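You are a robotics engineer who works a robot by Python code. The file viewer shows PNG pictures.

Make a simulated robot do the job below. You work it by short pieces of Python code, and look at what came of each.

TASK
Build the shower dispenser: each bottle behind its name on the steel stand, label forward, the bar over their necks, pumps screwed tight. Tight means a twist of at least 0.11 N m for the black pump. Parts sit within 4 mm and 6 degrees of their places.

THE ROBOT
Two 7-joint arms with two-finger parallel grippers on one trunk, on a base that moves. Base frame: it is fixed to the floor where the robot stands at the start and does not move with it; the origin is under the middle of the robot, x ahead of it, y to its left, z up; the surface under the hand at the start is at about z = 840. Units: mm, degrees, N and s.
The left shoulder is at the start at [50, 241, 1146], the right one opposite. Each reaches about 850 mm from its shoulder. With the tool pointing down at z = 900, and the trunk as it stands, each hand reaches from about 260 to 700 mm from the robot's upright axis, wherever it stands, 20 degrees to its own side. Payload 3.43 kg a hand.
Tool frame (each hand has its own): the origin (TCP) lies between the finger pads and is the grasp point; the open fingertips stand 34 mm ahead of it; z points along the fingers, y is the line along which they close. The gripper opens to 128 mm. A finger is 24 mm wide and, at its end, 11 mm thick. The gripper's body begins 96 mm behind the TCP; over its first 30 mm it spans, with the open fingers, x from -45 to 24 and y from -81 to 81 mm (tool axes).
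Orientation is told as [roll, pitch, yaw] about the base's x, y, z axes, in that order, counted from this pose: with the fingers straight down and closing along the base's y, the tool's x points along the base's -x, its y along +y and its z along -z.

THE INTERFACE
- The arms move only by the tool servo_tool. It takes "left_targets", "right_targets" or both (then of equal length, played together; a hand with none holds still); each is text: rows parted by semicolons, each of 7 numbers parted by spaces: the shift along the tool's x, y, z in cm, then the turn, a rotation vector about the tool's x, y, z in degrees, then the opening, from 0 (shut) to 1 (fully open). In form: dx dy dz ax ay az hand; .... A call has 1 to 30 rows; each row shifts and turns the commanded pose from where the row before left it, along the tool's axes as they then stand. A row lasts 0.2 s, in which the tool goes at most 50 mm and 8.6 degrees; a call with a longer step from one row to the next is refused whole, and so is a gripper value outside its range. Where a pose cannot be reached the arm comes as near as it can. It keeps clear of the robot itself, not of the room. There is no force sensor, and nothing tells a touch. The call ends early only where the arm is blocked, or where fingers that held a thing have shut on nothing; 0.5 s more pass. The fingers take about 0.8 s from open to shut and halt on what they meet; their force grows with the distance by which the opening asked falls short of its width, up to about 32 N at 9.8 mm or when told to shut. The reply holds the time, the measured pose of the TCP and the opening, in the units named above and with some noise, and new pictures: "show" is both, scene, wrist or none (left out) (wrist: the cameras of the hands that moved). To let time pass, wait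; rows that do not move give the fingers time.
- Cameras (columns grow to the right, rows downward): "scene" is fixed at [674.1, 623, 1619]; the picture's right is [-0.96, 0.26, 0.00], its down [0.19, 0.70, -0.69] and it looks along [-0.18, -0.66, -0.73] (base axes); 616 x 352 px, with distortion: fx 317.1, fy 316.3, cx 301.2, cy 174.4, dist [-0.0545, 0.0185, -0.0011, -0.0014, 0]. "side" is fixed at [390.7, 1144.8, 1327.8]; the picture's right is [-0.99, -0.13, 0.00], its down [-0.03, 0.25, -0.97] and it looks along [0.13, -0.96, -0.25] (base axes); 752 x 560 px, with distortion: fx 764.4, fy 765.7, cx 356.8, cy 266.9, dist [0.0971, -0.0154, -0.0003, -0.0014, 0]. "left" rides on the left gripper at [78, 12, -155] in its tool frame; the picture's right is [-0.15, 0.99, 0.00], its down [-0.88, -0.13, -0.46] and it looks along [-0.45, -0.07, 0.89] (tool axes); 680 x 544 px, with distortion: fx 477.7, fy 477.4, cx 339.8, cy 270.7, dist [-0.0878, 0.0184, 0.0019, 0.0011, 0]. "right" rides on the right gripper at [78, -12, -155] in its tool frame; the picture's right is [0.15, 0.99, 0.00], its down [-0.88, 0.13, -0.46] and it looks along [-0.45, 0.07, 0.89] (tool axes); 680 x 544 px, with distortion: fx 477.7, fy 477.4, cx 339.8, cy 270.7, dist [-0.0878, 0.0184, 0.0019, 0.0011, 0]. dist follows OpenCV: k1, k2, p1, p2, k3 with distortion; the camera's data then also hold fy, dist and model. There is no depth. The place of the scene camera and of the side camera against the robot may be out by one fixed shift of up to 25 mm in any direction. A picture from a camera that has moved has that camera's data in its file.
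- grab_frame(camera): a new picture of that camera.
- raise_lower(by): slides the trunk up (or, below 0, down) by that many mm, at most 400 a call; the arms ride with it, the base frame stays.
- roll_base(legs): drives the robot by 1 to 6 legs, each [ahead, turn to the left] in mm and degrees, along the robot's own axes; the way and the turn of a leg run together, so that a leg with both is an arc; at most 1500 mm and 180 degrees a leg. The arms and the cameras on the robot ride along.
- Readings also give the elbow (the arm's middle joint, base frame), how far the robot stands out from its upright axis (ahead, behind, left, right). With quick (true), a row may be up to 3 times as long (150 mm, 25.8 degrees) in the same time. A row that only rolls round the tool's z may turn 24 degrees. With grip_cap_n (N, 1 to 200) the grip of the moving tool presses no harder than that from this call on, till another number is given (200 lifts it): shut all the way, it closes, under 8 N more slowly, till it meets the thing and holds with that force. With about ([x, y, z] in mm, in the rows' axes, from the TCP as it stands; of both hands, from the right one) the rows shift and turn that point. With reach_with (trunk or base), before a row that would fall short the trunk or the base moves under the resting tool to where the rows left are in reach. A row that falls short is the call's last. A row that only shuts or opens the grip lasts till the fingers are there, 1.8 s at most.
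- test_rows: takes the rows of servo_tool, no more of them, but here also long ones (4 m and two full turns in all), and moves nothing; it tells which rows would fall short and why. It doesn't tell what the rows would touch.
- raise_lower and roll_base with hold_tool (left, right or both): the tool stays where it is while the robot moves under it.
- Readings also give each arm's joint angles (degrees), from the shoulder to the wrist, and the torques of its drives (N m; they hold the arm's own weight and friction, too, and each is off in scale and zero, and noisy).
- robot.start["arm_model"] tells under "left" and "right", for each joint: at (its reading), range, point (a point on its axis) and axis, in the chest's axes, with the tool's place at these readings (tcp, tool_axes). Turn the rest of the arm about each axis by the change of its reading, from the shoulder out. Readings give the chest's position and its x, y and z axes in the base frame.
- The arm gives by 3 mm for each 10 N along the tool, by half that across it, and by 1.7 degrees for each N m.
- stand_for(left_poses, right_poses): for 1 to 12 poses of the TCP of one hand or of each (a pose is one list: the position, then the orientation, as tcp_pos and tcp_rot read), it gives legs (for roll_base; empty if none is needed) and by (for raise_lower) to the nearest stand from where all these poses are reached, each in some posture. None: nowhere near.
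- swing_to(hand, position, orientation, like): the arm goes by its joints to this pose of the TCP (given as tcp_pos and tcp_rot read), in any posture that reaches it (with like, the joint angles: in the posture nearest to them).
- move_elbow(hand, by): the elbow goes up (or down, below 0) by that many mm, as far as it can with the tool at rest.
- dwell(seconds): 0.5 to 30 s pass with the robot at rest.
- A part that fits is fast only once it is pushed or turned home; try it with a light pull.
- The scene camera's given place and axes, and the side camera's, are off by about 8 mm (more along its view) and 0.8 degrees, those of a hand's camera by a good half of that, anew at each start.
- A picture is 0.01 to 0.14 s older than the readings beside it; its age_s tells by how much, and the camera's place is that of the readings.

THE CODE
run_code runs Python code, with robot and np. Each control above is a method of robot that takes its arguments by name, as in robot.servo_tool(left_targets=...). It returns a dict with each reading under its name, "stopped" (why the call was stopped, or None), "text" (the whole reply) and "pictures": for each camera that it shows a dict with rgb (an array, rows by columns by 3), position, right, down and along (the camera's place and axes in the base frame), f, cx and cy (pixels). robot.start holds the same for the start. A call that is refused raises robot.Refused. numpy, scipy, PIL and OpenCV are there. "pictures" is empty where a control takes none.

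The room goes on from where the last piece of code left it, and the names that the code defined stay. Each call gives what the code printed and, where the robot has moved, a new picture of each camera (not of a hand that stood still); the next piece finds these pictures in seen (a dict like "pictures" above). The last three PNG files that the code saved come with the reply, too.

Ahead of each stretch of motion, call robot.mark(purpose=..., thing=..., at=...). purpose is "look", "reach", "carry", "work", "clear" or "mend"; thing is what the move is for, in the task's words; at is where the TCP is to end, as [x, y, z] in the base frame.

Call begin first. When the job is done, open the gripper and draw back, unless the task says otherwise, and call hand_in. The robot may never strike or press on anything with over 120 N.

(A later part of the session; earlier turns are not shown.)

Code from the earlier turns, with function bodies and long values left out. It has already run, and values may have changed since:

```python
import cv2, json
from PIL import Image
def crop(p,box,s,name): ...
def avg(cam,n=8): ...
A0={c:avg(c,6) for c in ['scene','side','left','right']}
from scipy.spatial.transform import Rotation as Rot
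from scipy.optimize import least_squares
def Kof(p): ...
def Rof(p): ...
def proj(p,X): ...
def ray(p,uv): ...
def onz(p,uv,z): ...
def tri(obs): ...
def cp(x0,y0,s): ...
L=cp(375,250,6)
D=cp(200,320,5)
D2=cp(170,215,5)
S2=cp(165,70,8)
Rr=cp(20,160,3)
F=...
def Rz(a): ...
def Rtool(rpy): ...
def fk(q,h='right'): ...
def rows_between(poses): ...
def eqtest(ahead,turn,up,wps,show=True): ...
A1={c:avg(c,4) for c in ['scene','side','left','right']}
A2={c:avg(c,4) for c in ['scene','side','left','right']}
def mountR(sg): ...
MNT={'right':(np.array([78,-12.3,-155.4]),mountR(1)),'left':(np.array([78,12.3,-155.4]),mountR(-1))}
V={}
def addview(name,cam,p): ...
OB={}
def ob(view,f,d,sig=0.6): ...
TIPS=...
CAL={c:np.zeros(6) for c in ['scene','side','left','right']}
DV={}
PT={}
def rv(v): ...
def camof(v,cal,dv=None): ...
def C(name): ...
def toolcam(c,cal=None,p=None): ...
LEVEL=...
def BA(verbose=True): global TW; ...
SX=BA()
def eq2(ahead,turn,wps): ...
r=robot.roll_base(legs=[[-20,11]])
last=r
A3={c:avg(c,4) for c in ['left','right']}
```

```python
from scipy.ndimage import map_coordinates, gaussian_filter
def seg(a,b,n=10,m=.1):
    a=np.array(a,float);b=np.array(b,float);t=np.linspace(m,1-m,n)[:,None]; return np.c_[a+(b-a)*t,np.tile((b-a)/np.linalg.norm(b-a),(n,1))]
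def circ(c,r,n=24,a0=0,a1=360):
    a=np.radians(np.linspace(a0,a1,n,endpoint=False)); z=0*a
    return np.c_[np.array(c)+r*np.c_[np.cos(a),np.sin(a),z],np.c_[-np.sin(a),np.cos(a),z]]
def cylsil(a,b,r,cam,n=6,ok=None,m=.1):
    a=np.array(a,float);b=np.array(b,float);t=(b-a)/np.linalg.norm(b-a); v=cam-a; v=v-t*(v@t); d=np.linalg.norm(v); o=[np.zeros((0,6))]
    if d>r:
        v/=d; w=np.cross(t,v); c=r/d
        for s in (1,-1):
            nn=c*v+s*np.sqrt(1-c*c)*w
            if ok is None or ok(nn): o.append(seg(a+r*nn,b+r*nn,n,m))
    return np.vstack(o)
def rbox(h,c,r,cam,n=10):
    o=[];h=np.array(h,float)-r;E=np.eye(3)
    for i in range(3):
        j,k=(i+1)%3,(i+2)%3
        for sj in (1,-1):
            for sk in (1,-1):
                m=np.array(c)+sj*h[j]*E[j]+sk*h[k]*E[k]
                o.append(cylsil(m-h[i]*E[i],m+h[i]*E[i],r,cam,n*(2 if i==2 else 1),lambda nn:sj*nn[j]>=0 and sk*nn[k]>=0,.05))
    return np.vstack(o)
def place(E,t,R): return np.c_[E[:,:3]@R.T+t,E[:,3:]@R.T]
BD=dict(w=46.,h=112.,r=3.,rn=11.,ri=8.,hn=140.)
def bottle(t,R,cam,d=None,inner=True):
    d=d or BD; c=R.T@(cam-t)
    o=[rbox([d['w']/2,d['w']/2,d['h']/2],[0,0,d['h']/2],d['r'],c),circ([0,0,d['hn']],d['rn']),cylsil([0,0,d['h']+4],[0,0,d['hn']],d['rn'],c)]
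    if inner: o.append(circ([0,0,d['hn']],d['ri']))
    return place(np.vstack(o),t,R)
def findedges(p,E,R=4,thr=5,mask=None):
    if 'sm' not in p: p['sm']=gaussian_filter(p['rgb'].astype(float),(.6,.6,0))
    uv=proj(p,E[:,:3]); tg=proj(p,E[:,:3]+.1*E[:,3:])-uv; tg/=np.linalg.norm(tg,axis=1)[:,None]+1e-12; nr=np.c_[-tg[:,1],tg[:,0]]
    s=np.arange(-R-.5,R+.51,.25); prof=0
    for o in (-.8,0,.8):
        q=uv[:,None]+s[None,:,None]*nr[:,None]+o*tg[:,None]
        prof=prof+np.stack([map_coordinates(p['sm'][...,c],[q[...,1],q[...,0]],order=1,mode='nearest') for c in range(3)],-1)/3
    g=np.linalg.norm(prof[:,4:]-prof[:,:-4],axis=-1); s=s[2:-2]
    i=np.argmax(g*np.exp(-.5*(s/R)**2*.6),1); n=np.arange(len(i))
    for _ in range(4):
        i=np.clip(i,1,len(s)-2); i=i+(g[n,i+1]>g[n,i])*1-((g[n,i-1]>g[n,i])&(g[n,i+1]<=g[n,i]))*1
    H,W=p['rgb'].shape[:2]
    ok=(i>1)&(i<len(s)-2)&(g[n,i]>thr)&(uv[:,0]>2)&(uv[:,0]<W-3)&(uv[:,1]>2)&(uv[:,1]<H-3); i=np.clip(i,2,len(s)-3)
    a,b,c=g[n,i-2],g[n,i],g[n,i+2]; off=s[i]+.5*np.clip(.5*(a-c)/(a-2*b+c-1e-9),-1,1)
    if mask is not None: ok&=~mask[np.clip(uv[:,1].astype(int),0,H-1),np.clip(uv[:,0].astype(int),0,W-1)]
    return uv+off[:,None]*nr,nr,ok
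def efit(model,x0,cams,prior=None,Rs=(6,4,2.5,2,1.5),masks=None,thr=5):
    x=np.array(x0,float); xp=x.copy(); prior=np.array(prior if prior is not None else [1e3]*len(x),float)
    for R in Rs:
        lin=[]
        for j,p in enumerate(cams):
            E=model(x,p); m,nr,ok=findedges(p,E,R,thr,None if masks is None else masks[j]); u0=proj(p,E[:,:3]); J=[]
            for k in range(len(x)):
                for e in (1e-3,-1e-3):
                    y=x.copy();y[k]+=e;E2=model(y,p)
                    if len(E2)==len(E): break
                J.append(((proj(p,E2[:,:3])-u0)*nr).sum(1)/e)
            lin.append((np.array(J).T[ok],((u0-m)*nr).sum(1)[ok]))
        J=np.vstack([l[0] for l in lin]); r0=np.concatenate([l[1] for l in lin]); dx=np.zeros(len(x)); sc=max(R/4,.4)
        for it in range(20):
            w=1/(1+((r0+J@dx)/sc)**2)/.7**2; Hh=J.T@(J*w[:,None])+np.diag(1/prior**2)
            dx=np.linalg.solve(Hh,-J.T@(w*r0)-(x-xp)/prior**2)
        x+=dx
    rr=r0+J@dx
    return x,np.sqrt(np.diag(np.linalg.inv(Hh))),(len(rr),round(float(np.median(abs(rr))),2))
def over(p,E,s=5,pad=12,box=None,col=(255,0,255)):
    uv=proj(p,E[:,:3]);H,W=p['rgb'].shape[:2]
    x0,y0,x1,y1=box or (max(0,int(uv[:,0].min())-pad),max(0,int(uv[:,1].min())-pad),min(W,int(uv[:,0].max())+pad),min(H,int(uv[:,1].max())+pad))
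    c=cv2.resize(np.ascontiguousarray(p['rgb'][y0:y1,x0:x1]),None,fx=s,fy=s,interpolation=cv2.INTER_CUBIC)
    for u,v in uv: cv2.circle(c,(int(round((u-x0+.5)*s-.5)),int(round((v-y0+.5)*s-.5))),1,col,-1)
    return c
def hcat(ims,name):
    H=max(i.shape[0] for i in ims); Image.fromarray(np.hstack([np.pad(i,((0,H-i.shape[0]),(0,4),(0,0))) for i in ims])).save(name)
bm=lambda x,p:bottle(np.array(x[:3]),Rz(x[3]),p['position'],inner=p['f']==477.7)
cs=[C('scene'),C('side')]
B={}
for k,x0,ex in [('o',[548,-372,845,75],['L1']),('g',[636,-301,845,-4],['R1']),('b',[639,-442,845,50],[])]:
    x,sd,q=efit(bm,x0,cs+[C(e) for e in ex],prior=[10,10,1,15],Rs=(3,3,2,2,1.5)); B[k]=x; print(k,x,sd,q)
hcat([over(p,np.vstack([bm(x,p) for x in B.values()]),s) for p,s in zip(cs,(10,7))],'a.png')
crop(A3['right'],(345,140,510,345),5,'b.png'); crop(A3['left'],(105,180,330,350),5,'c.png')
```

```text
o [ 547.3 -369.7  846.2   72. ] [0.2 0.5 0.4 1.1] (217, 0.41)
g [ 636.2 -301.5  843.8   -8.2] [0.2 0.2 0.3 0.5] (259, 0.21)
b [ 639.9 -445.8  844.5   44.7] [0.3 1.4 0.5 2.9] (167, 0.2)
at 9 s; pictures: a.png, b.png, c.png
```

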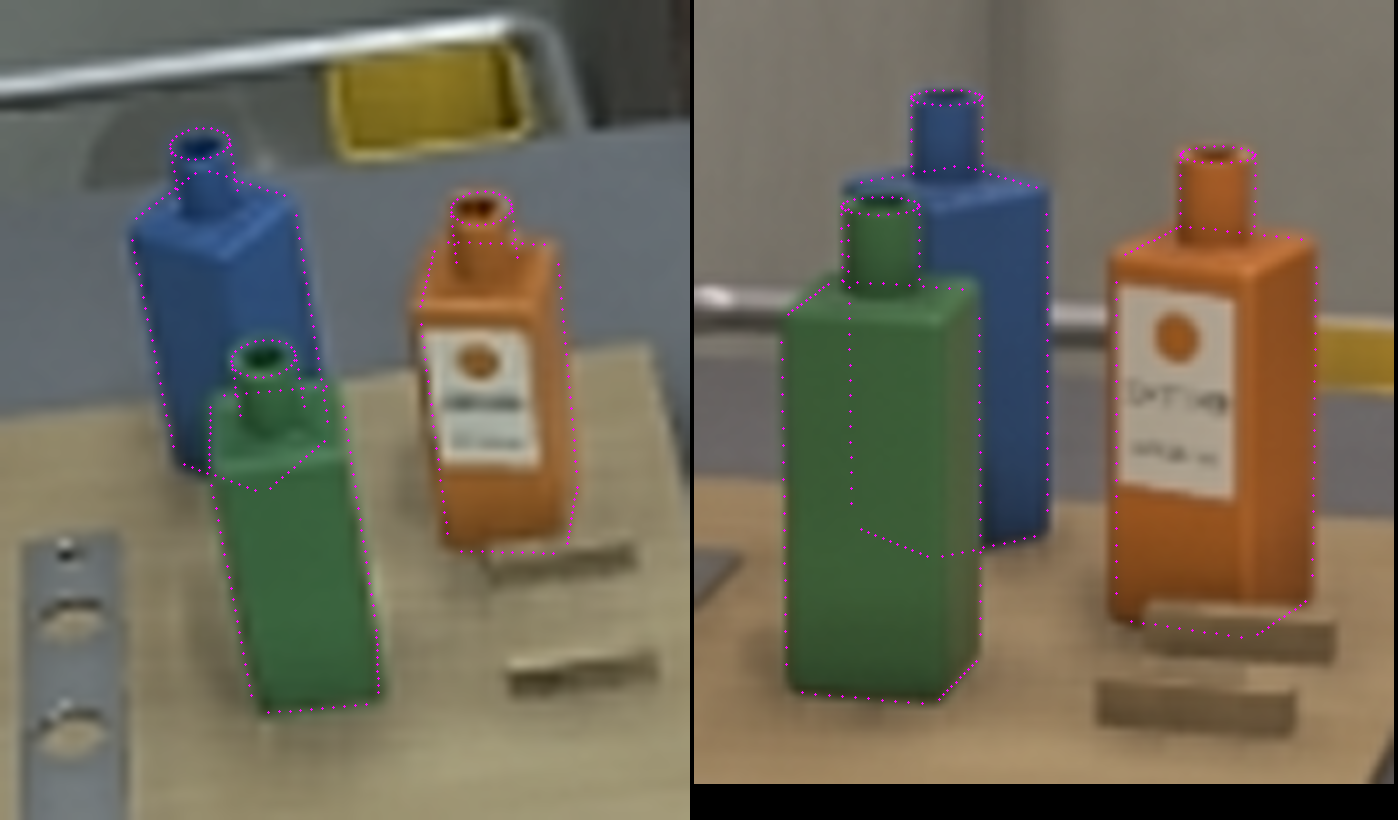

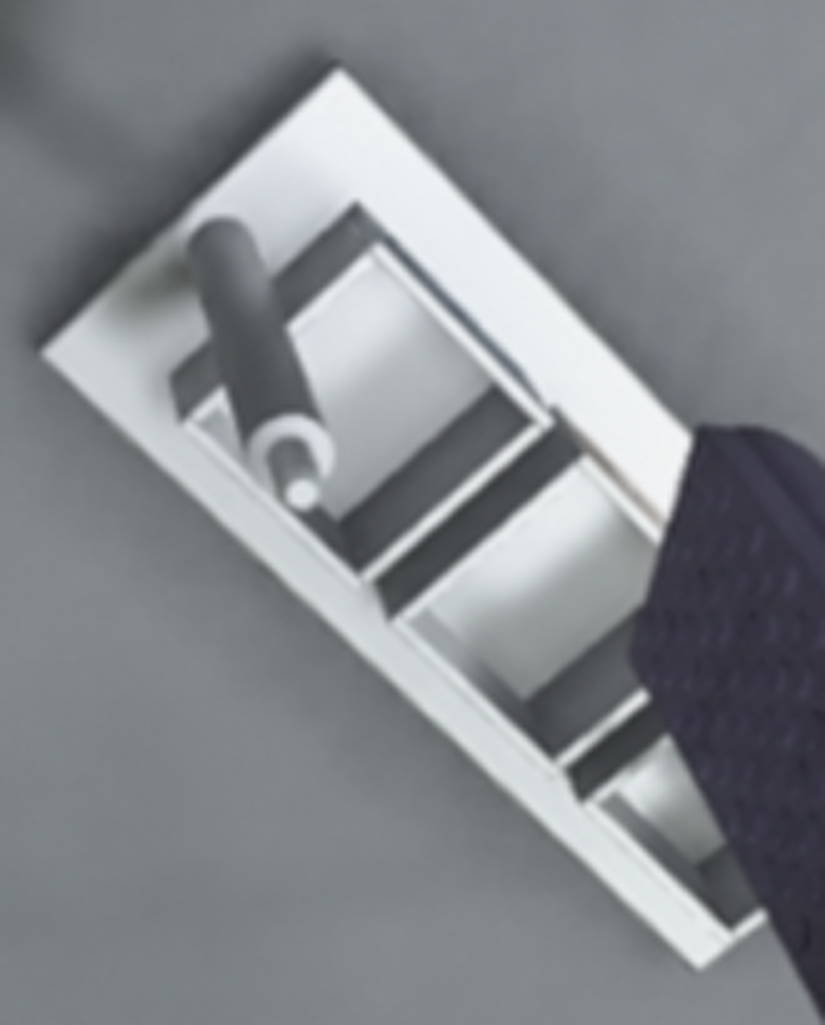

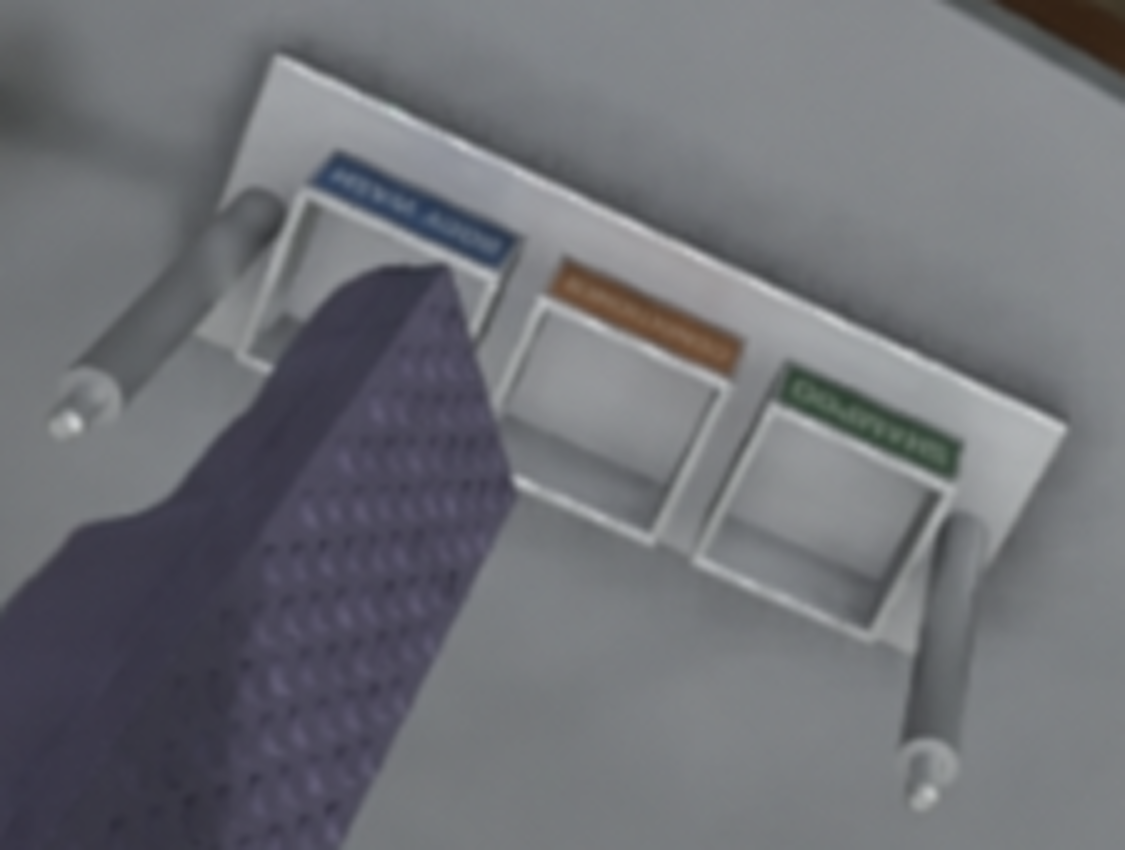

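```python
ob('R3',cp(345,140,5),dict(plFR=(339,66),plBR=(39,352),plBL=(701,972),p1FR=(376,241),p1FL=(554,420),p1BL=(362,590),p1BR=(182,420),p2FR=(585,452),p2BR=(391,619),p3BR=(581,803),postR=(302,493),shR=(291,454)))
ob('L3',cp(105,180,5),dict(plFR=(278,54),plFL=(1069,426),p1FR=(302,186),p1FL=(502,272),p1BR=(237,357),p2FR=(541,292),p2FL=(734,381),p2BL=(654,548),p3FR=(771,401),p3FL=(956,484),p3BL=(871,642),p3BR=(691,563),postR=(66,423),postL=(924,794),shL=(928,766),shR=(92,396)))
from scipy.interpolate import PchipInterpolator
CMD=dict(p=np.array([573.8,83.5,1181.2]),R=Rtool([0.02,-0.1,34.6]),e=np.array([0.02,-0.1,34.6]),g=1.0)
def path(wps,g=None,v=45.,w=8.2,ease=True,n=None):
    # wps: rows of x,y,z,yaw[,roll,pitch]; returns poses one per row
    W=[np.r_[CMD['p'],CMD['e']]]
    for q in wps:
        q=list(q); W.append(np.r_[q[:3],(q[4:6] if len(q)>4 else [0,0]),q[3]])
    W=np.array(W,float)
    def cost(A): d=np.diff(A,axis=0); return np.maximum(np.maximum(np.linalg.norm(d[:,:3],axis=1)/v,np.linalg.norm(d[:,3:],axis=1)/w),1e-6)
    s=np.r_[0,np.cumsum(cost(W))]; Dn=PchipInterpolator(s,W)(np.linspace(0,s[-1],600)); c=np.r_[0,np.cumsum(cost(Dn))]
    N=n or 1
    while True:
        sp=np.ones(N)
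        if ease and N>=3: sp[0]=.55; sp[-1]=.45
        if sp.sum()>=c[-1]: break
        N+=1
    t=np.cumsum(sp)/sp.sum()*c[-1]; Q=np.array([np.interp(t,c,Dn[:,k]) for k in range(6)]).T
    g=CMD['g'] if g is None else g
    return [(q[:3],Rtool(q[3:]),g,q[3:]) for q in Q]
def rowtext(ps): return rows_between([(CMD['p'],CMD['R'],CMD['g'])]+[p[:3] for p in ps])
def test(wps):
    return robot.test_rows(right_targets=rowtext([(np.array(q[:3],float),Rtool([0,0,q[3]]),CMD['g']) for q in wps]))['text'][:330]
LOG=[]
def play(ps,quiet=False,**kw):
    global last
    for i in range(0,len(ps),30):
        ch=ps[i:i+30]; r=robot.servo_tool(right_targets=rowtext(ch),**kw); last=r
        CMD.update(p=np.array(ch[-1][0]),R=ch[-1][1],g=ch[-1][2],e=np.array(ch[-1][3])); LOG.append((dict(CMD),{k:v for k,v in r.items() if k!='pictures'}))
        if r['stopped']: print('STOPPED',r['text']); raise RuntimeError('stopped')
    if not quiet: state()
    return r
def state():
    r=last; print('t',r['time'],'cmd',CMD['p'],CMD['e'],'d',np.array(r['right_tcp_pos'])-CMD['p'],(np.array(r['right_tcp_rot'])-CMD['e']+180)%360-180,'w',r['right_gripper_width'],'q',r['right_joint angles'],'tq',r['right_joint torques'],'chest z',r['chest position'][2])
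    ex=r['text'].split('chest axes')[1].split('\n')[1:]
    if ex: print(ex)
def go(wps,g=None,v=45.,w=8.2,n=None,**kw): return play(path(wps,g,v,w,n=n),**kw)
def grip(g,**kw): return play([(CMD['p'],CMD['R'],g,CMD['e'])],**kw)
def look(name,n=3):
    addview(name,'right',avg('right',n)); v=V[name]; v['cmd']=dict(CMD); v['read']=np.array(last['right_tcp_pos'])
    print(name,'cam-derived minus cmd',v['t']-CMD['p'],np.round(Rot.from_matrix(v['R']@CMD['R'].T).as_rotvec(degrees=True),2).tolist())
t=test([(640,-180,1120,4),(628,-438,1065,-24),(640,-445,950,-45)]); print(t)
if t.startswith('every'):
    robot.mark(purpose="reach",thing="blue bottle",at=[640,-445,950])
    go([(640,-180,1120,4),(628,-438,1065,-24)]); look('R4')
```

```text
every row is in reach
t 12.5 cmd [ 628. -438. 1065.] [  0.   0. -24.] d [-0.3 -0.7 -0.2] [0.1 0.4 0. ] w 128.1 q [78.0, 126.3, -73.1, 96.8, -81.8, 96.4, -149.3] tq [-2.71, 2.67, 5.75, -0.85, -0.05, 0.06, -0.06] chest z 1224.4
R4 cam-derived minus cmd [ 0.6 -1.1  0.8] [0.23, 0.15, 0.13]
at 12 s; pictures: scene, right, side
```

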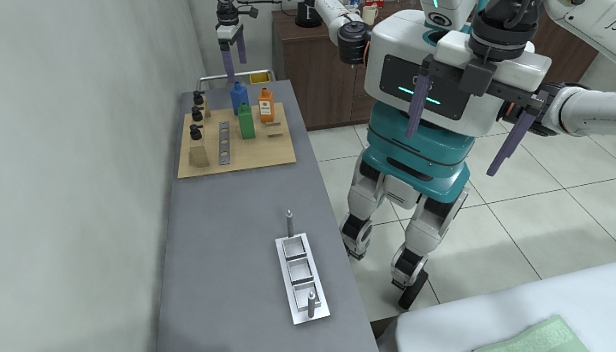

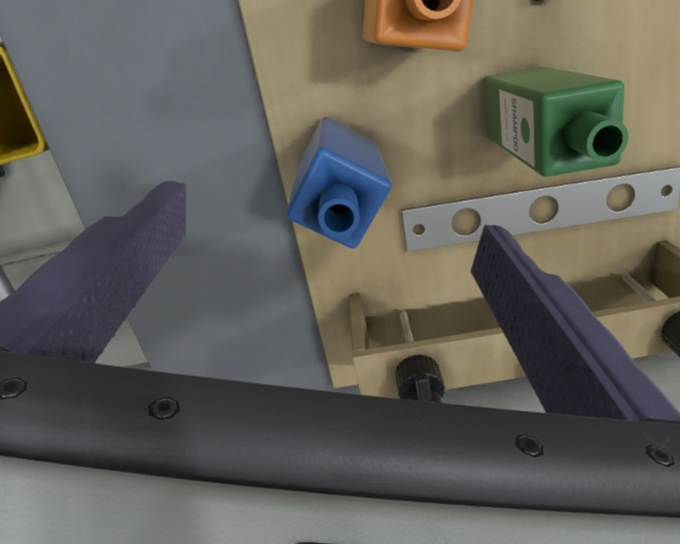

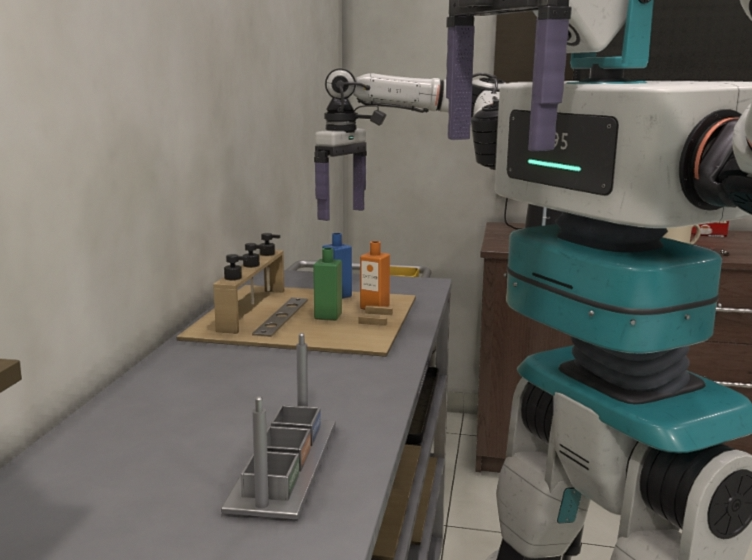

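```python
crop(V['R4']['p'],(275,105,405,260),6,'a.png'); crop(V['R4']['p'],(320,155,680,410),4,'b.png')
```

```text
at 12 s; pictures: a.png, b.png
```

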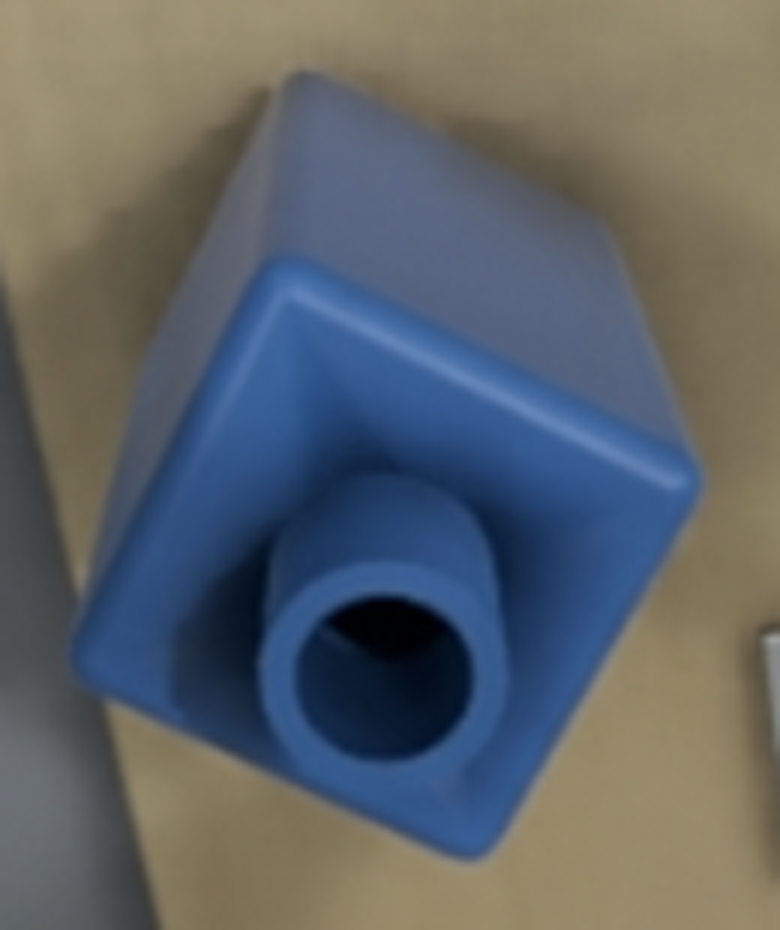

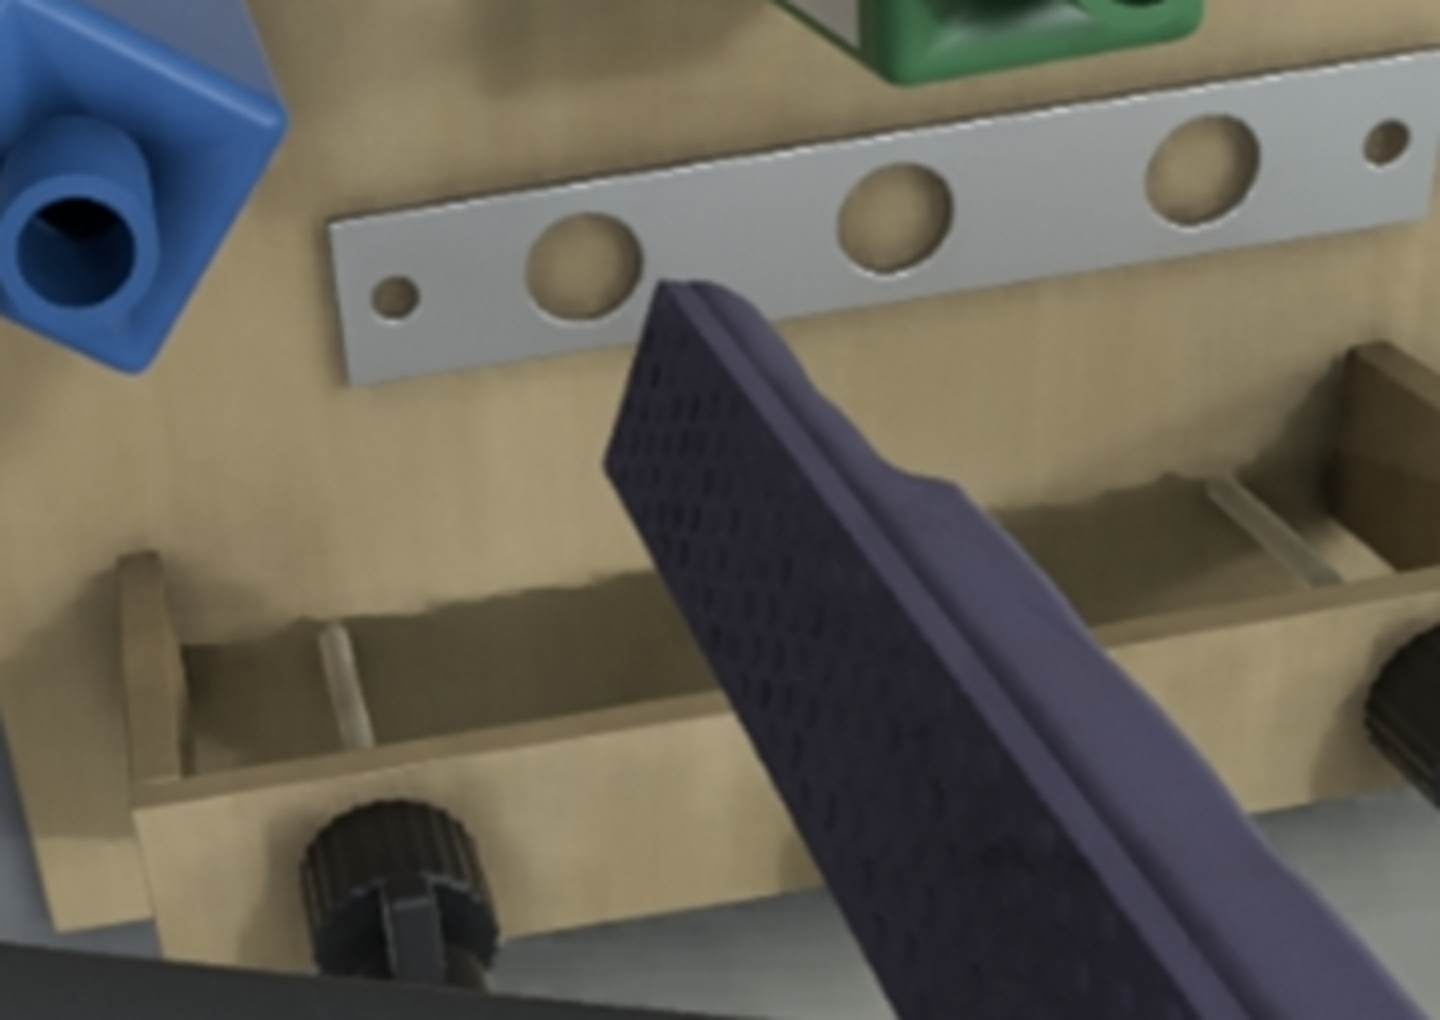

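```python
ob('R4',cp(320,155,4),dict(barFR=(329,222),barBR=(350,387),barBL=(1428,214),hR=(395,299),h1=(583,267),h2=(895,219),h3=(1202,171),hL=(1386,143),rackFR=(133,809),bdBR=(57,933)))
ob('R4',cp(275,105,6),dict(bN=(384,677)))
ob('R4',cp(0,0,1),dict(gN=(607,140.5)),1)
ob('scene',S2,dict(bdBR=(160,352))); ob('L1',cp(0,235,5),dict(bdBR=(14,770))); LEVEL[4].append('bdBR')
SX=BA()
for k in ['bdFL','h2','hL','hR','gN','bN','oN','pu1','pu2','pu3','rackFL','postR','postL','shR','shL','plFR']: print(k,PT[k],SX[k])
for i in '123': print(i,np.mean([PT['p'+i+s] for s in ['FR','FL','BL','BR']],0))
def fmask(p,wd=128.,c='right',t=None,R=None):
    m=np.zeros(p['rgb'].shape[:2],np.uint8); tc=toolcam(c)
    for s in (1,-1):
        P=[[x,s*(wd/2+y),z] for x in (-13,13) for y,z in [(-1,35),(13,35),(24,-25),(26,-70),(-1,-70)]]
        cv2.fillConvexPoly(m,cv2.convexHull(proj(tc,P).astype(np.int32)),1)
    cv2.fillPoly(m,[np.array([[0,345],[340,388],[680,418],[680,544],[0,544]] if c=='right' else [[0,430],[340,404],[680,369],[680,544],[0,544]])],1)
    return m>0
def m2(x,p):
    d=dict(zip(['w','h','r','rn','ri','hn'],x[7:]))
    return np.vstack([bottle(np.r_[x[0:2],x[6]],Rz(x[2]),p['position'],d,p['f']==477.7),bottle(np.r_[x[3:5],x[6]],Rz(x[5]),p['position'],d,p['f']==477.7)])
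cs=[C('R4'),C('R1'),C('side'),C('scene')]
x,sd,q=efit(m2,[636,-301.5,-8,640,-445,45,844,46,112,3,11,8,140],cs,prior=[10,10,10,10,10,10,3,2,3,1,1,1,3],masks=[fmask(cs[0]),fmask(cs[1]),None,None],Rs=(5,4,3,2,2,1.5))
print(x,sd,q)
hcat([over(cs[0],m2(x,cs[0]),4)],'a.png')
```

```text
scene [ 2.5 13.1 -8.6] [-0.49, -0.52, 0.14] sd [3.8 2.4 4.7]
side [-7.9 12.1  1.8] [0.15, -0.14, -0.14] sd [2.4 3.7 3. ]
left [ 1.2 -4.4 -0.1] [0.33, 0.46, -0.44] sd [0.8 0.8 1.2]
right [-1.8  1.9 -2.2] [0.16, 0.41, 0.15] sd [0.7 0.6 0.9]
tipw 11.358063063476948 rms {'L0': 0.2, 'L1': 10.84, 'L2': 0.32, 'L3': 0.31, 'R0': 0.19, 'R1': 0.2, 'R2': 0.22, 'R3': 0.33, 'R4': 0.25, 'scene': 0.23, 'side': 0.35}
right [ 0.7  0.2 -0.  -0.2 -0.2 -0.2  0.3  0.2]
left [-0.1  0.  -0.7  0.4]
bdFL [ 499.5 -115.4  844.3] [1.  0.8 1.7]
h2 [ 727.6 -285.   849.7] [1.1 1.  1.4]
hL [ 738.2 -179.2  849.7] [1.1 1.  1.4]
hR [ 717.3 -390.8  849.7] [1.2 1.  1.4]
gN [ 635.7 -298.4  986.8] [1.  0.9 1.5]
bN [ 639.8 -440.2  986.8] [1.  0.9 1.5]
oN [ 548.4 -370.2  986.8] [1.5 3.9 1.5]
pu1 [ 805.7 -217.6  985.7] [1.8 4.2 1.9]
pu2 [ 797.6 -319.7  985.7] [1.9 4.6 2. ]
pu3 [ 789.3 -418.   985.7] [1.9 5.  2. ]
rackFL [ 786.5 -173.   939.9] [1.3 1.1 1.6]
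postR [590.3 177.8 976.2] [0.9 0.8 1.3]
postL [594.5 389.9 976.2] [1.1 1.2 1.3]
shR [590.5 177.4 961.1] [0.9 0.8 1.4]
shL [594.6 390.2 960.9] [1.1 1.2 1.4]
plFR [545.4 167.1 844.6] [0.9 0.8 1.5]
1 [590.7 217.5 874.7]
2 [592.  283.5 874.7]
3 [593.3 349.5 874.7]
[ 635.7 -299.4   -7.   639.5 -441.8   48.   844.4   46.   115.3    2.8    9.4    9.4  141.3] [0.1 0.1 0.4 0.1 0.1 0.4 0.3 0.3 0.5 0.6 0.1 0.1 0.4] (571, 0.22)
at 12 s; pictures: a.png
```

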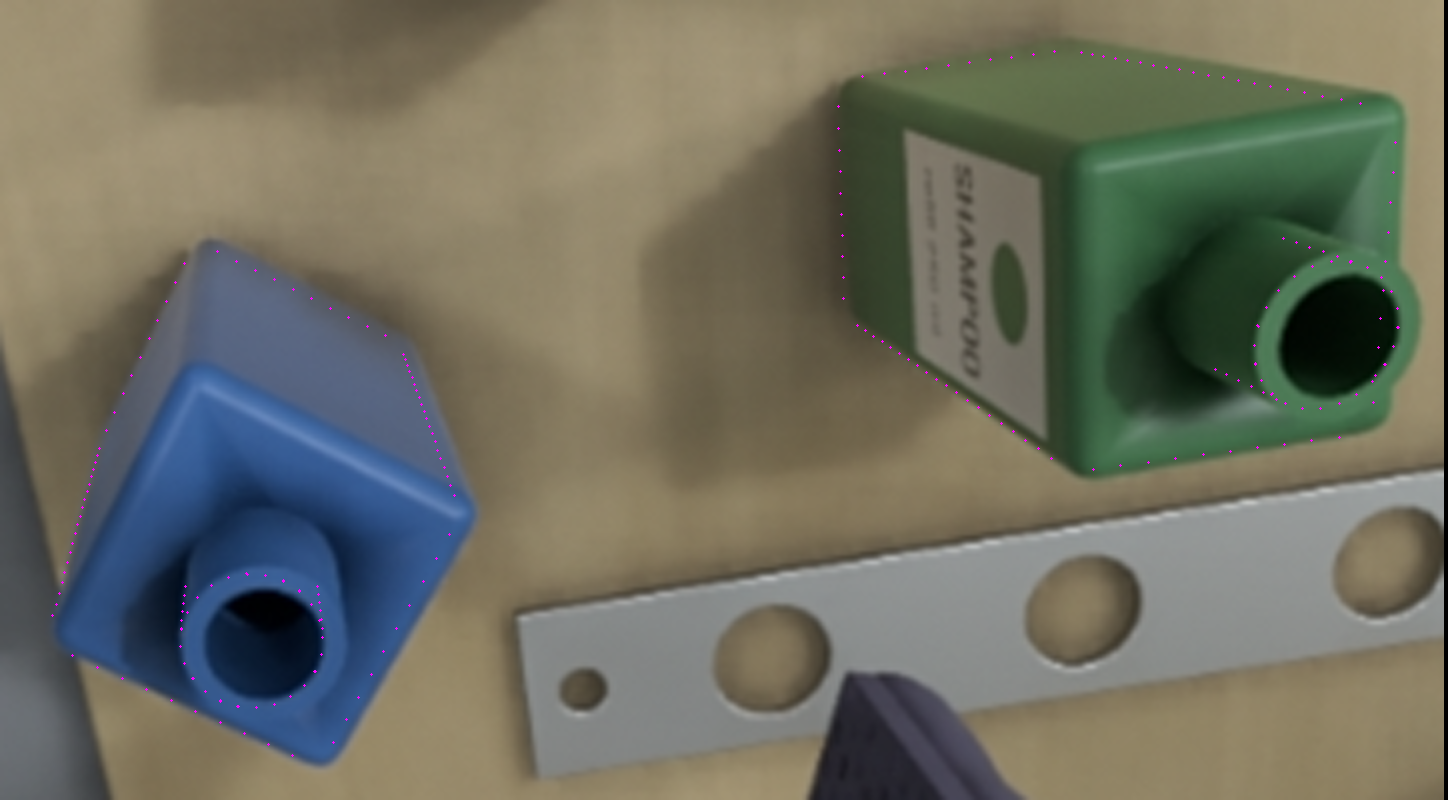

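```python
del OB['bdBR']['L1']
SX=BA(False); print(PT['gN'],PT['bN'],PT['oN'])
cs=[C('R4'),C('R1'),C('side'),C('scene')]
x,sd,q=efit(m2,[*PT['gN'][:2],-7,*PT['bN'][:2],47,844.5,48,115,3,11,7.7,142],cs,prior=[3,3,5,3,3,5,2,2,3,1,.3,.3,3],masks=[fmask(cs[0]),fmask(cs[1]),None,None],Rs=(3,2.5,2,2,1.5))
print(x,sd,q)
hcat([over(cs[0],m2(x,cs[0]),4)],'a.png')
```

```text
[ 635.6 -298.4  987.3] [ 639.9 -440.   987.3] [ 548.4 -370.   987.3]
[ 635.7 -298.2   -4.9  640.  -440.1   47.1  845.3   48.1  115.3    4.2   10.9    7.7  142. ] [0.1 0.1 0.3 0.1 0.1 0.3 0.3 0.2 0.4 0.5 0.1 0.1 0.3] (691, 0.19)
at 12 s; pictures: a.png
```

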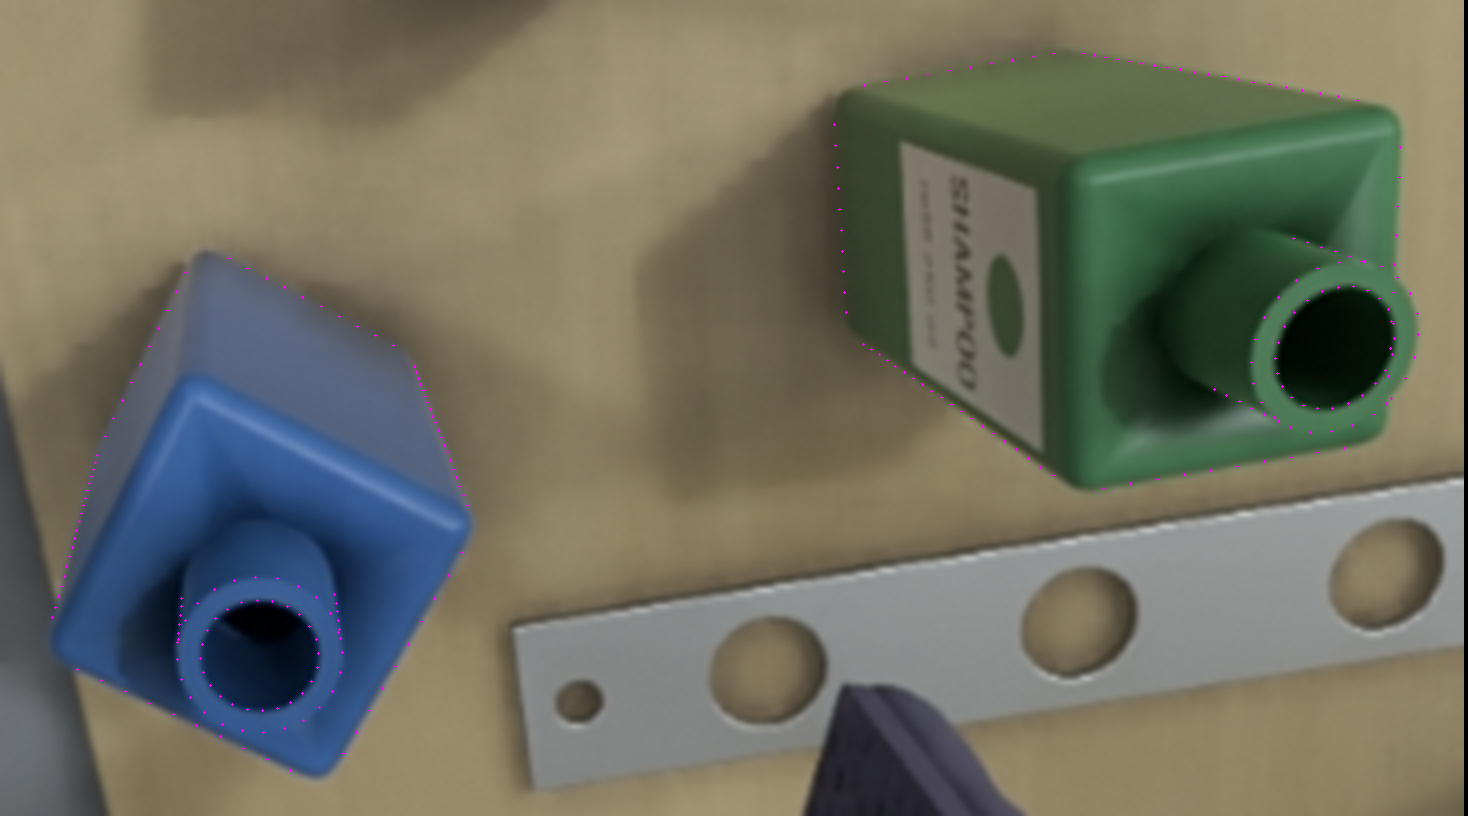

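```python
BD.update(w=48,h=115.2,r=4,rn=10.9,ri=7.7,hn=142)
B['g']=np.array([635.7,-298.2,845.3,-4.9]);B['b']=np.array([640,-440.1,845.3,47.1])
t=test([(635.7,-298.2,1040,-4.9),(635.7,-298.2,948,-4.9),(635.7,-298.2,1030,-4.9),(680,-50,1060,-40),(670,250,1050,-80),(593.3,349.5,1000,-91.2),(593.3,349.5,948,-91.2)]); print(t)
if t.startswith('every'):
    robot.mark(purpose="reach",thing="shampoo bottle",at=[636,-298,948])
    go([(634,-325,1052,-8),(635.6,-297.6,1015,-4.9),(635.6,-297.6,948,-4.9)],g=80/128); look('R5')
```

```text
every row is in reach
t 14.4 cmd [ 635.6 -297.6  948. ] [ 0.   0.  -4.9] d [-0.3  1.  -0.1] [0.1 0.4 0.1] w 80.1 q [76.5, 115.8, -90.2, 116.0, -89.8, 76.5, -140.4] tq [0.55, 2.81, 4.76, -0.53, 0.04, -0.04, -0.07] chest z 1228.7
R5 cam-derived minus cmd [0.3 0.8 0.6] [0.13, 0.22, 0.16]
at 14 s; pictures: scene, right, side
```

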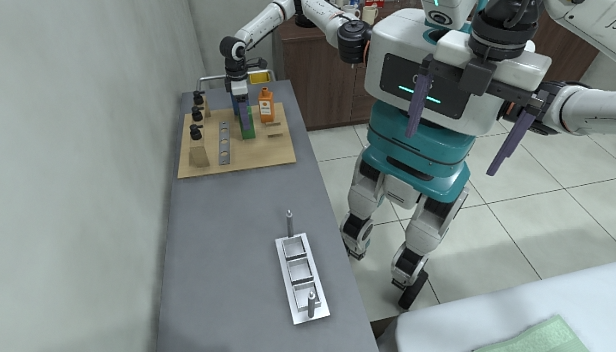

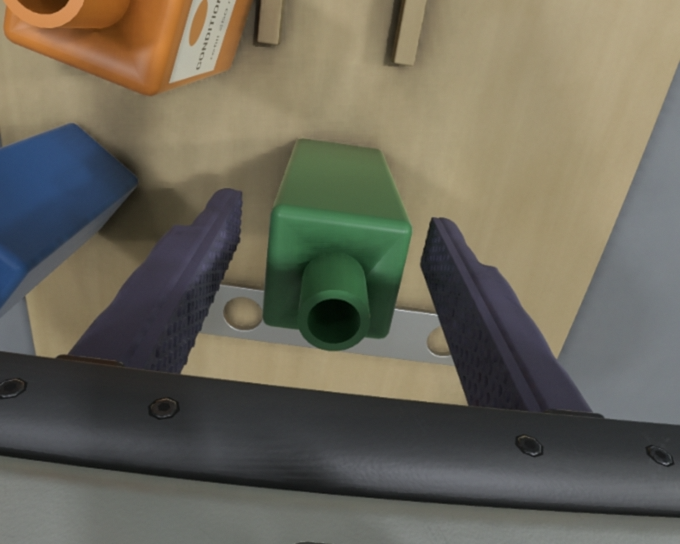

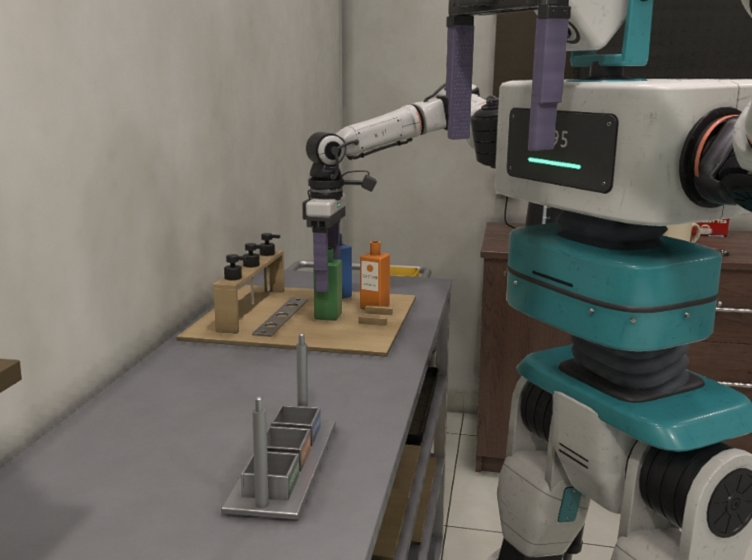

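```python
p=C('R5'); x,sd,q=efit(bm,B['g'],[p],prior=[3,3,3,3],masks=[fmask(p,80)],Rs=(4,3,2,2,1.5)); print(x,sd,q)
E=bm(x,p)
tipE=lambda wd:np.vstack([seg([-TW,s*wd/2,34],[TW,s*wd/2,34],5,0) for s in (1,-1)])
hcat([over(p,E,3,box=(200,120,470,370)),over(toolcam('right',p=p),tipE(80.1),3,box=(200,120,470,370))],'a.png')
crop(p,(180,0,480,380),3,'b.png')
```

```text
[ 636.2 -297.   844.9   -4.1] [0.1 0.  0.2 0.2] (117, 0.28)
at 14 s; pictures: a.png, b.png
```

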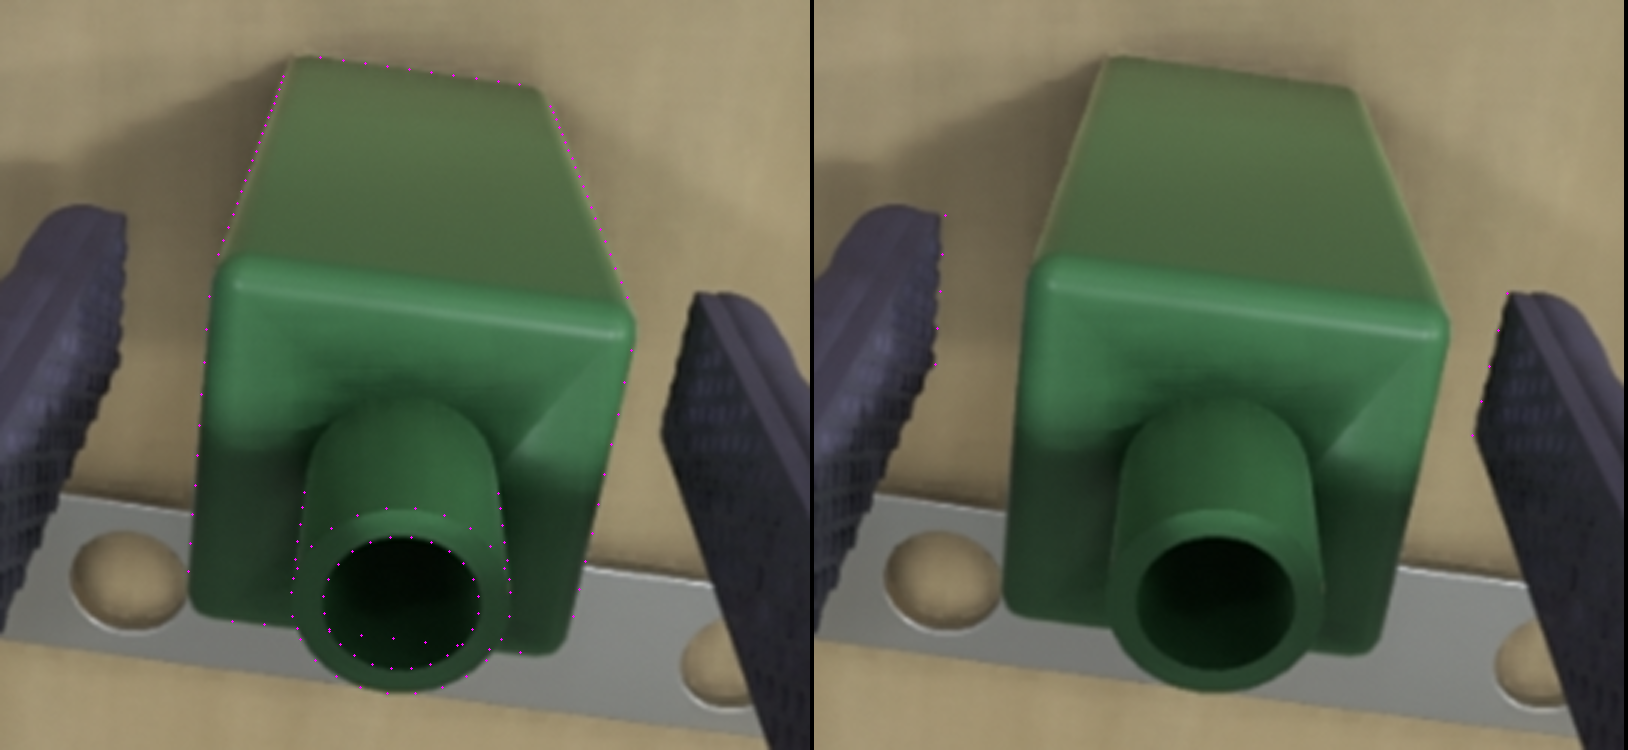

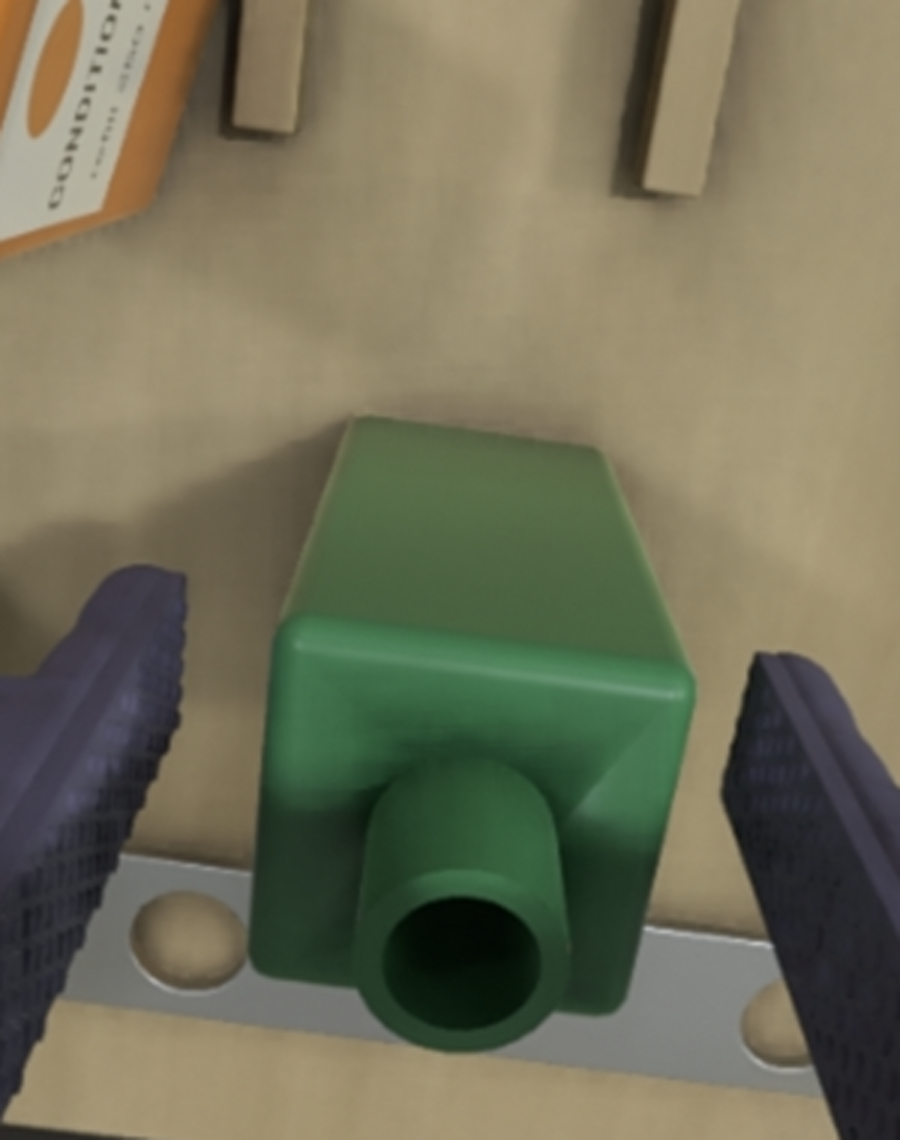

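```python
ob('R5',cp(180,0,3),dict(gN=(463,963),h1=(188,941),k2=(701,196)))
grip(0,grip_cap_n=22)
assert 42<last['right_gripper_width']<50
robot.mark(purpose="carry",thing="shampoo bottle",at=[593,350,948])
go([(636,-296,990,-4.9),(655,-120,1085,-30),(620,230,1110,-78),(593.3,347,1092,-91.2),(593.3,349.5,990,-91.2)]); look('R6')
```

```text
t 16.4 cmd [ 635.6 -297.6  948. ] [ 0.   0.  -4.9] d [-0.3  0.9 -0.4] [0.1 0.4 0.1] w 47.2 q [76.5, 115.8, -90.2, 116.0, -89.9, 76.5, -140.4] tq [0.79, 2.75, 4.91, -0.32, 0.06, 0.06, -0.12] chest z 1228.5
STOPPED time: 18.4
left_tcp_pos: [345.5, 331.8, 1290.5]
left_tcp_rot: [0.0, 0.0, 34.8]
left_gripper_width: 128.1
left_joint angles: [129.0, 33.0, -81.5, 96.7, 128.8, -112.8, 74.4]
left_joint torques: [7.1, -0.13, 5.82, -3.53, -0.07, -0.11, 0.04]
left_elbow: [125.3, 493.2, 1400.2]
right_tcp_pos: [655.5, -129.7, 1081.9]
right_tcp_rot: [-0.1, 0.0, -28.5]
right_gripper_width: 20.6
right_joint angles: [80.3, 87.5, -61.8, 117.1, -81.8, 106.7, -86.1]
right_joint torques: [6.62, 2.1, 4.76, -0.95, 0.09, 0.12, -0.09]
right_elbow: [516.8, -384.0, 1229.3]
right joints allow a turn about the tool's z of: [250.0, -80.0]
trunk travel left (down, up): [-397.0, 4.0]
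robot x, y, heading: [139.0, 23.8, 34.6]
stands out: [408.0, 280.0, 457.0, 611.0]
chest position: [137.4, 22.6, 1226.6]
chest axes: [[0.8221, 0.5694, -0.0001], [-0.5694, 0.8221, 0.0], [0.0001, 0.0001, 1.0]]
stopped in row 7 (right hand): the held thing left the tool; the commanded pose is now the measured one
Traceback (most recent call last):
  File "code21", line 6, in <module>
    go([(636,-296,990,-4.9),(655,-120,1085,-30),(620,230,1110,-78),(593.3,347,1092,-91.2),(593.3,349.5,990,-91.2)]); look('R6')
    ~~^^^^^^^^^^^^^^^^^^^^^^^^^^^^^^^^^^^^^^^^^^^^^^^^^^^^^^^^^^^^^^^^^^^^^^^^^^^^^^^^^^^^^^^^^^^^^^^^^^^^^^^^^^^^^
  File "code15", line 39, in go
    def go(wps,g=None,v=45.,w=8.2,n=None,**kw): return play(path(wps,g,v,w,n=n),**kw)
                                                       ~~~~^^^^^^^^^^^^^^^^^^^^^^^^^^
  File "code15", line 32, in play
    if r['stopped']: print('STOPPED',r['text']); raise RuntimeError('stopped')
                                                 ^^^^^^^^^^^^^^^^^^^^^^^^^^^^^
RuntimeError: stopped
at 19 s; pictures: scene, right, side
```

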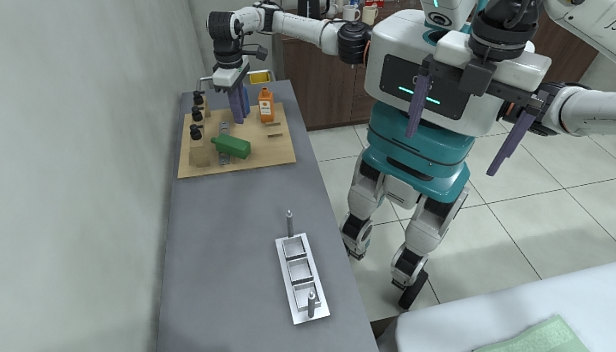

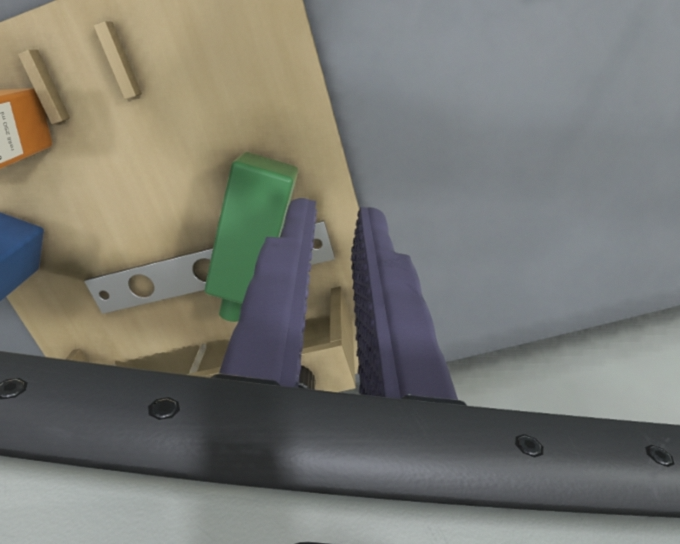

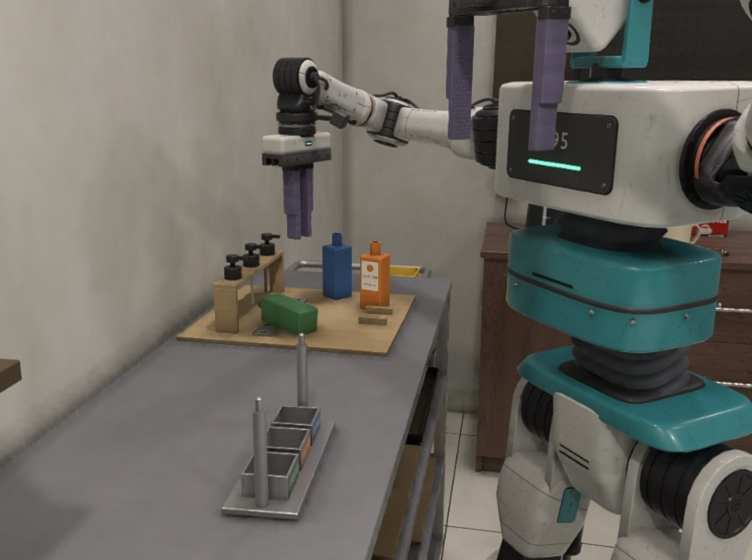

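```python
CMD.update(p=np.array(last['right_tcp_pos']),e=np.array(last['right_tcp_rot']),R=Rtool(last['right_tcp_rot']),g=20.6/128)
look('R6',5)
S6={c:avg(c,5) for c in ['side','scene']}
crop(V['R6']['p'],(60,130,360,400),4,'a.png'); crop(S6['side'],(200,220,400,350),6,'b.png'); crop(S6['scene'],(175,75,295,180),8,'c.png')
```

```text
R6 cam-derived minus cmd [-0.7  0.1  1.9] [-0.03, 0.02, -0.04]
at 19 s; pictures: a.png, b.png, c.png
```

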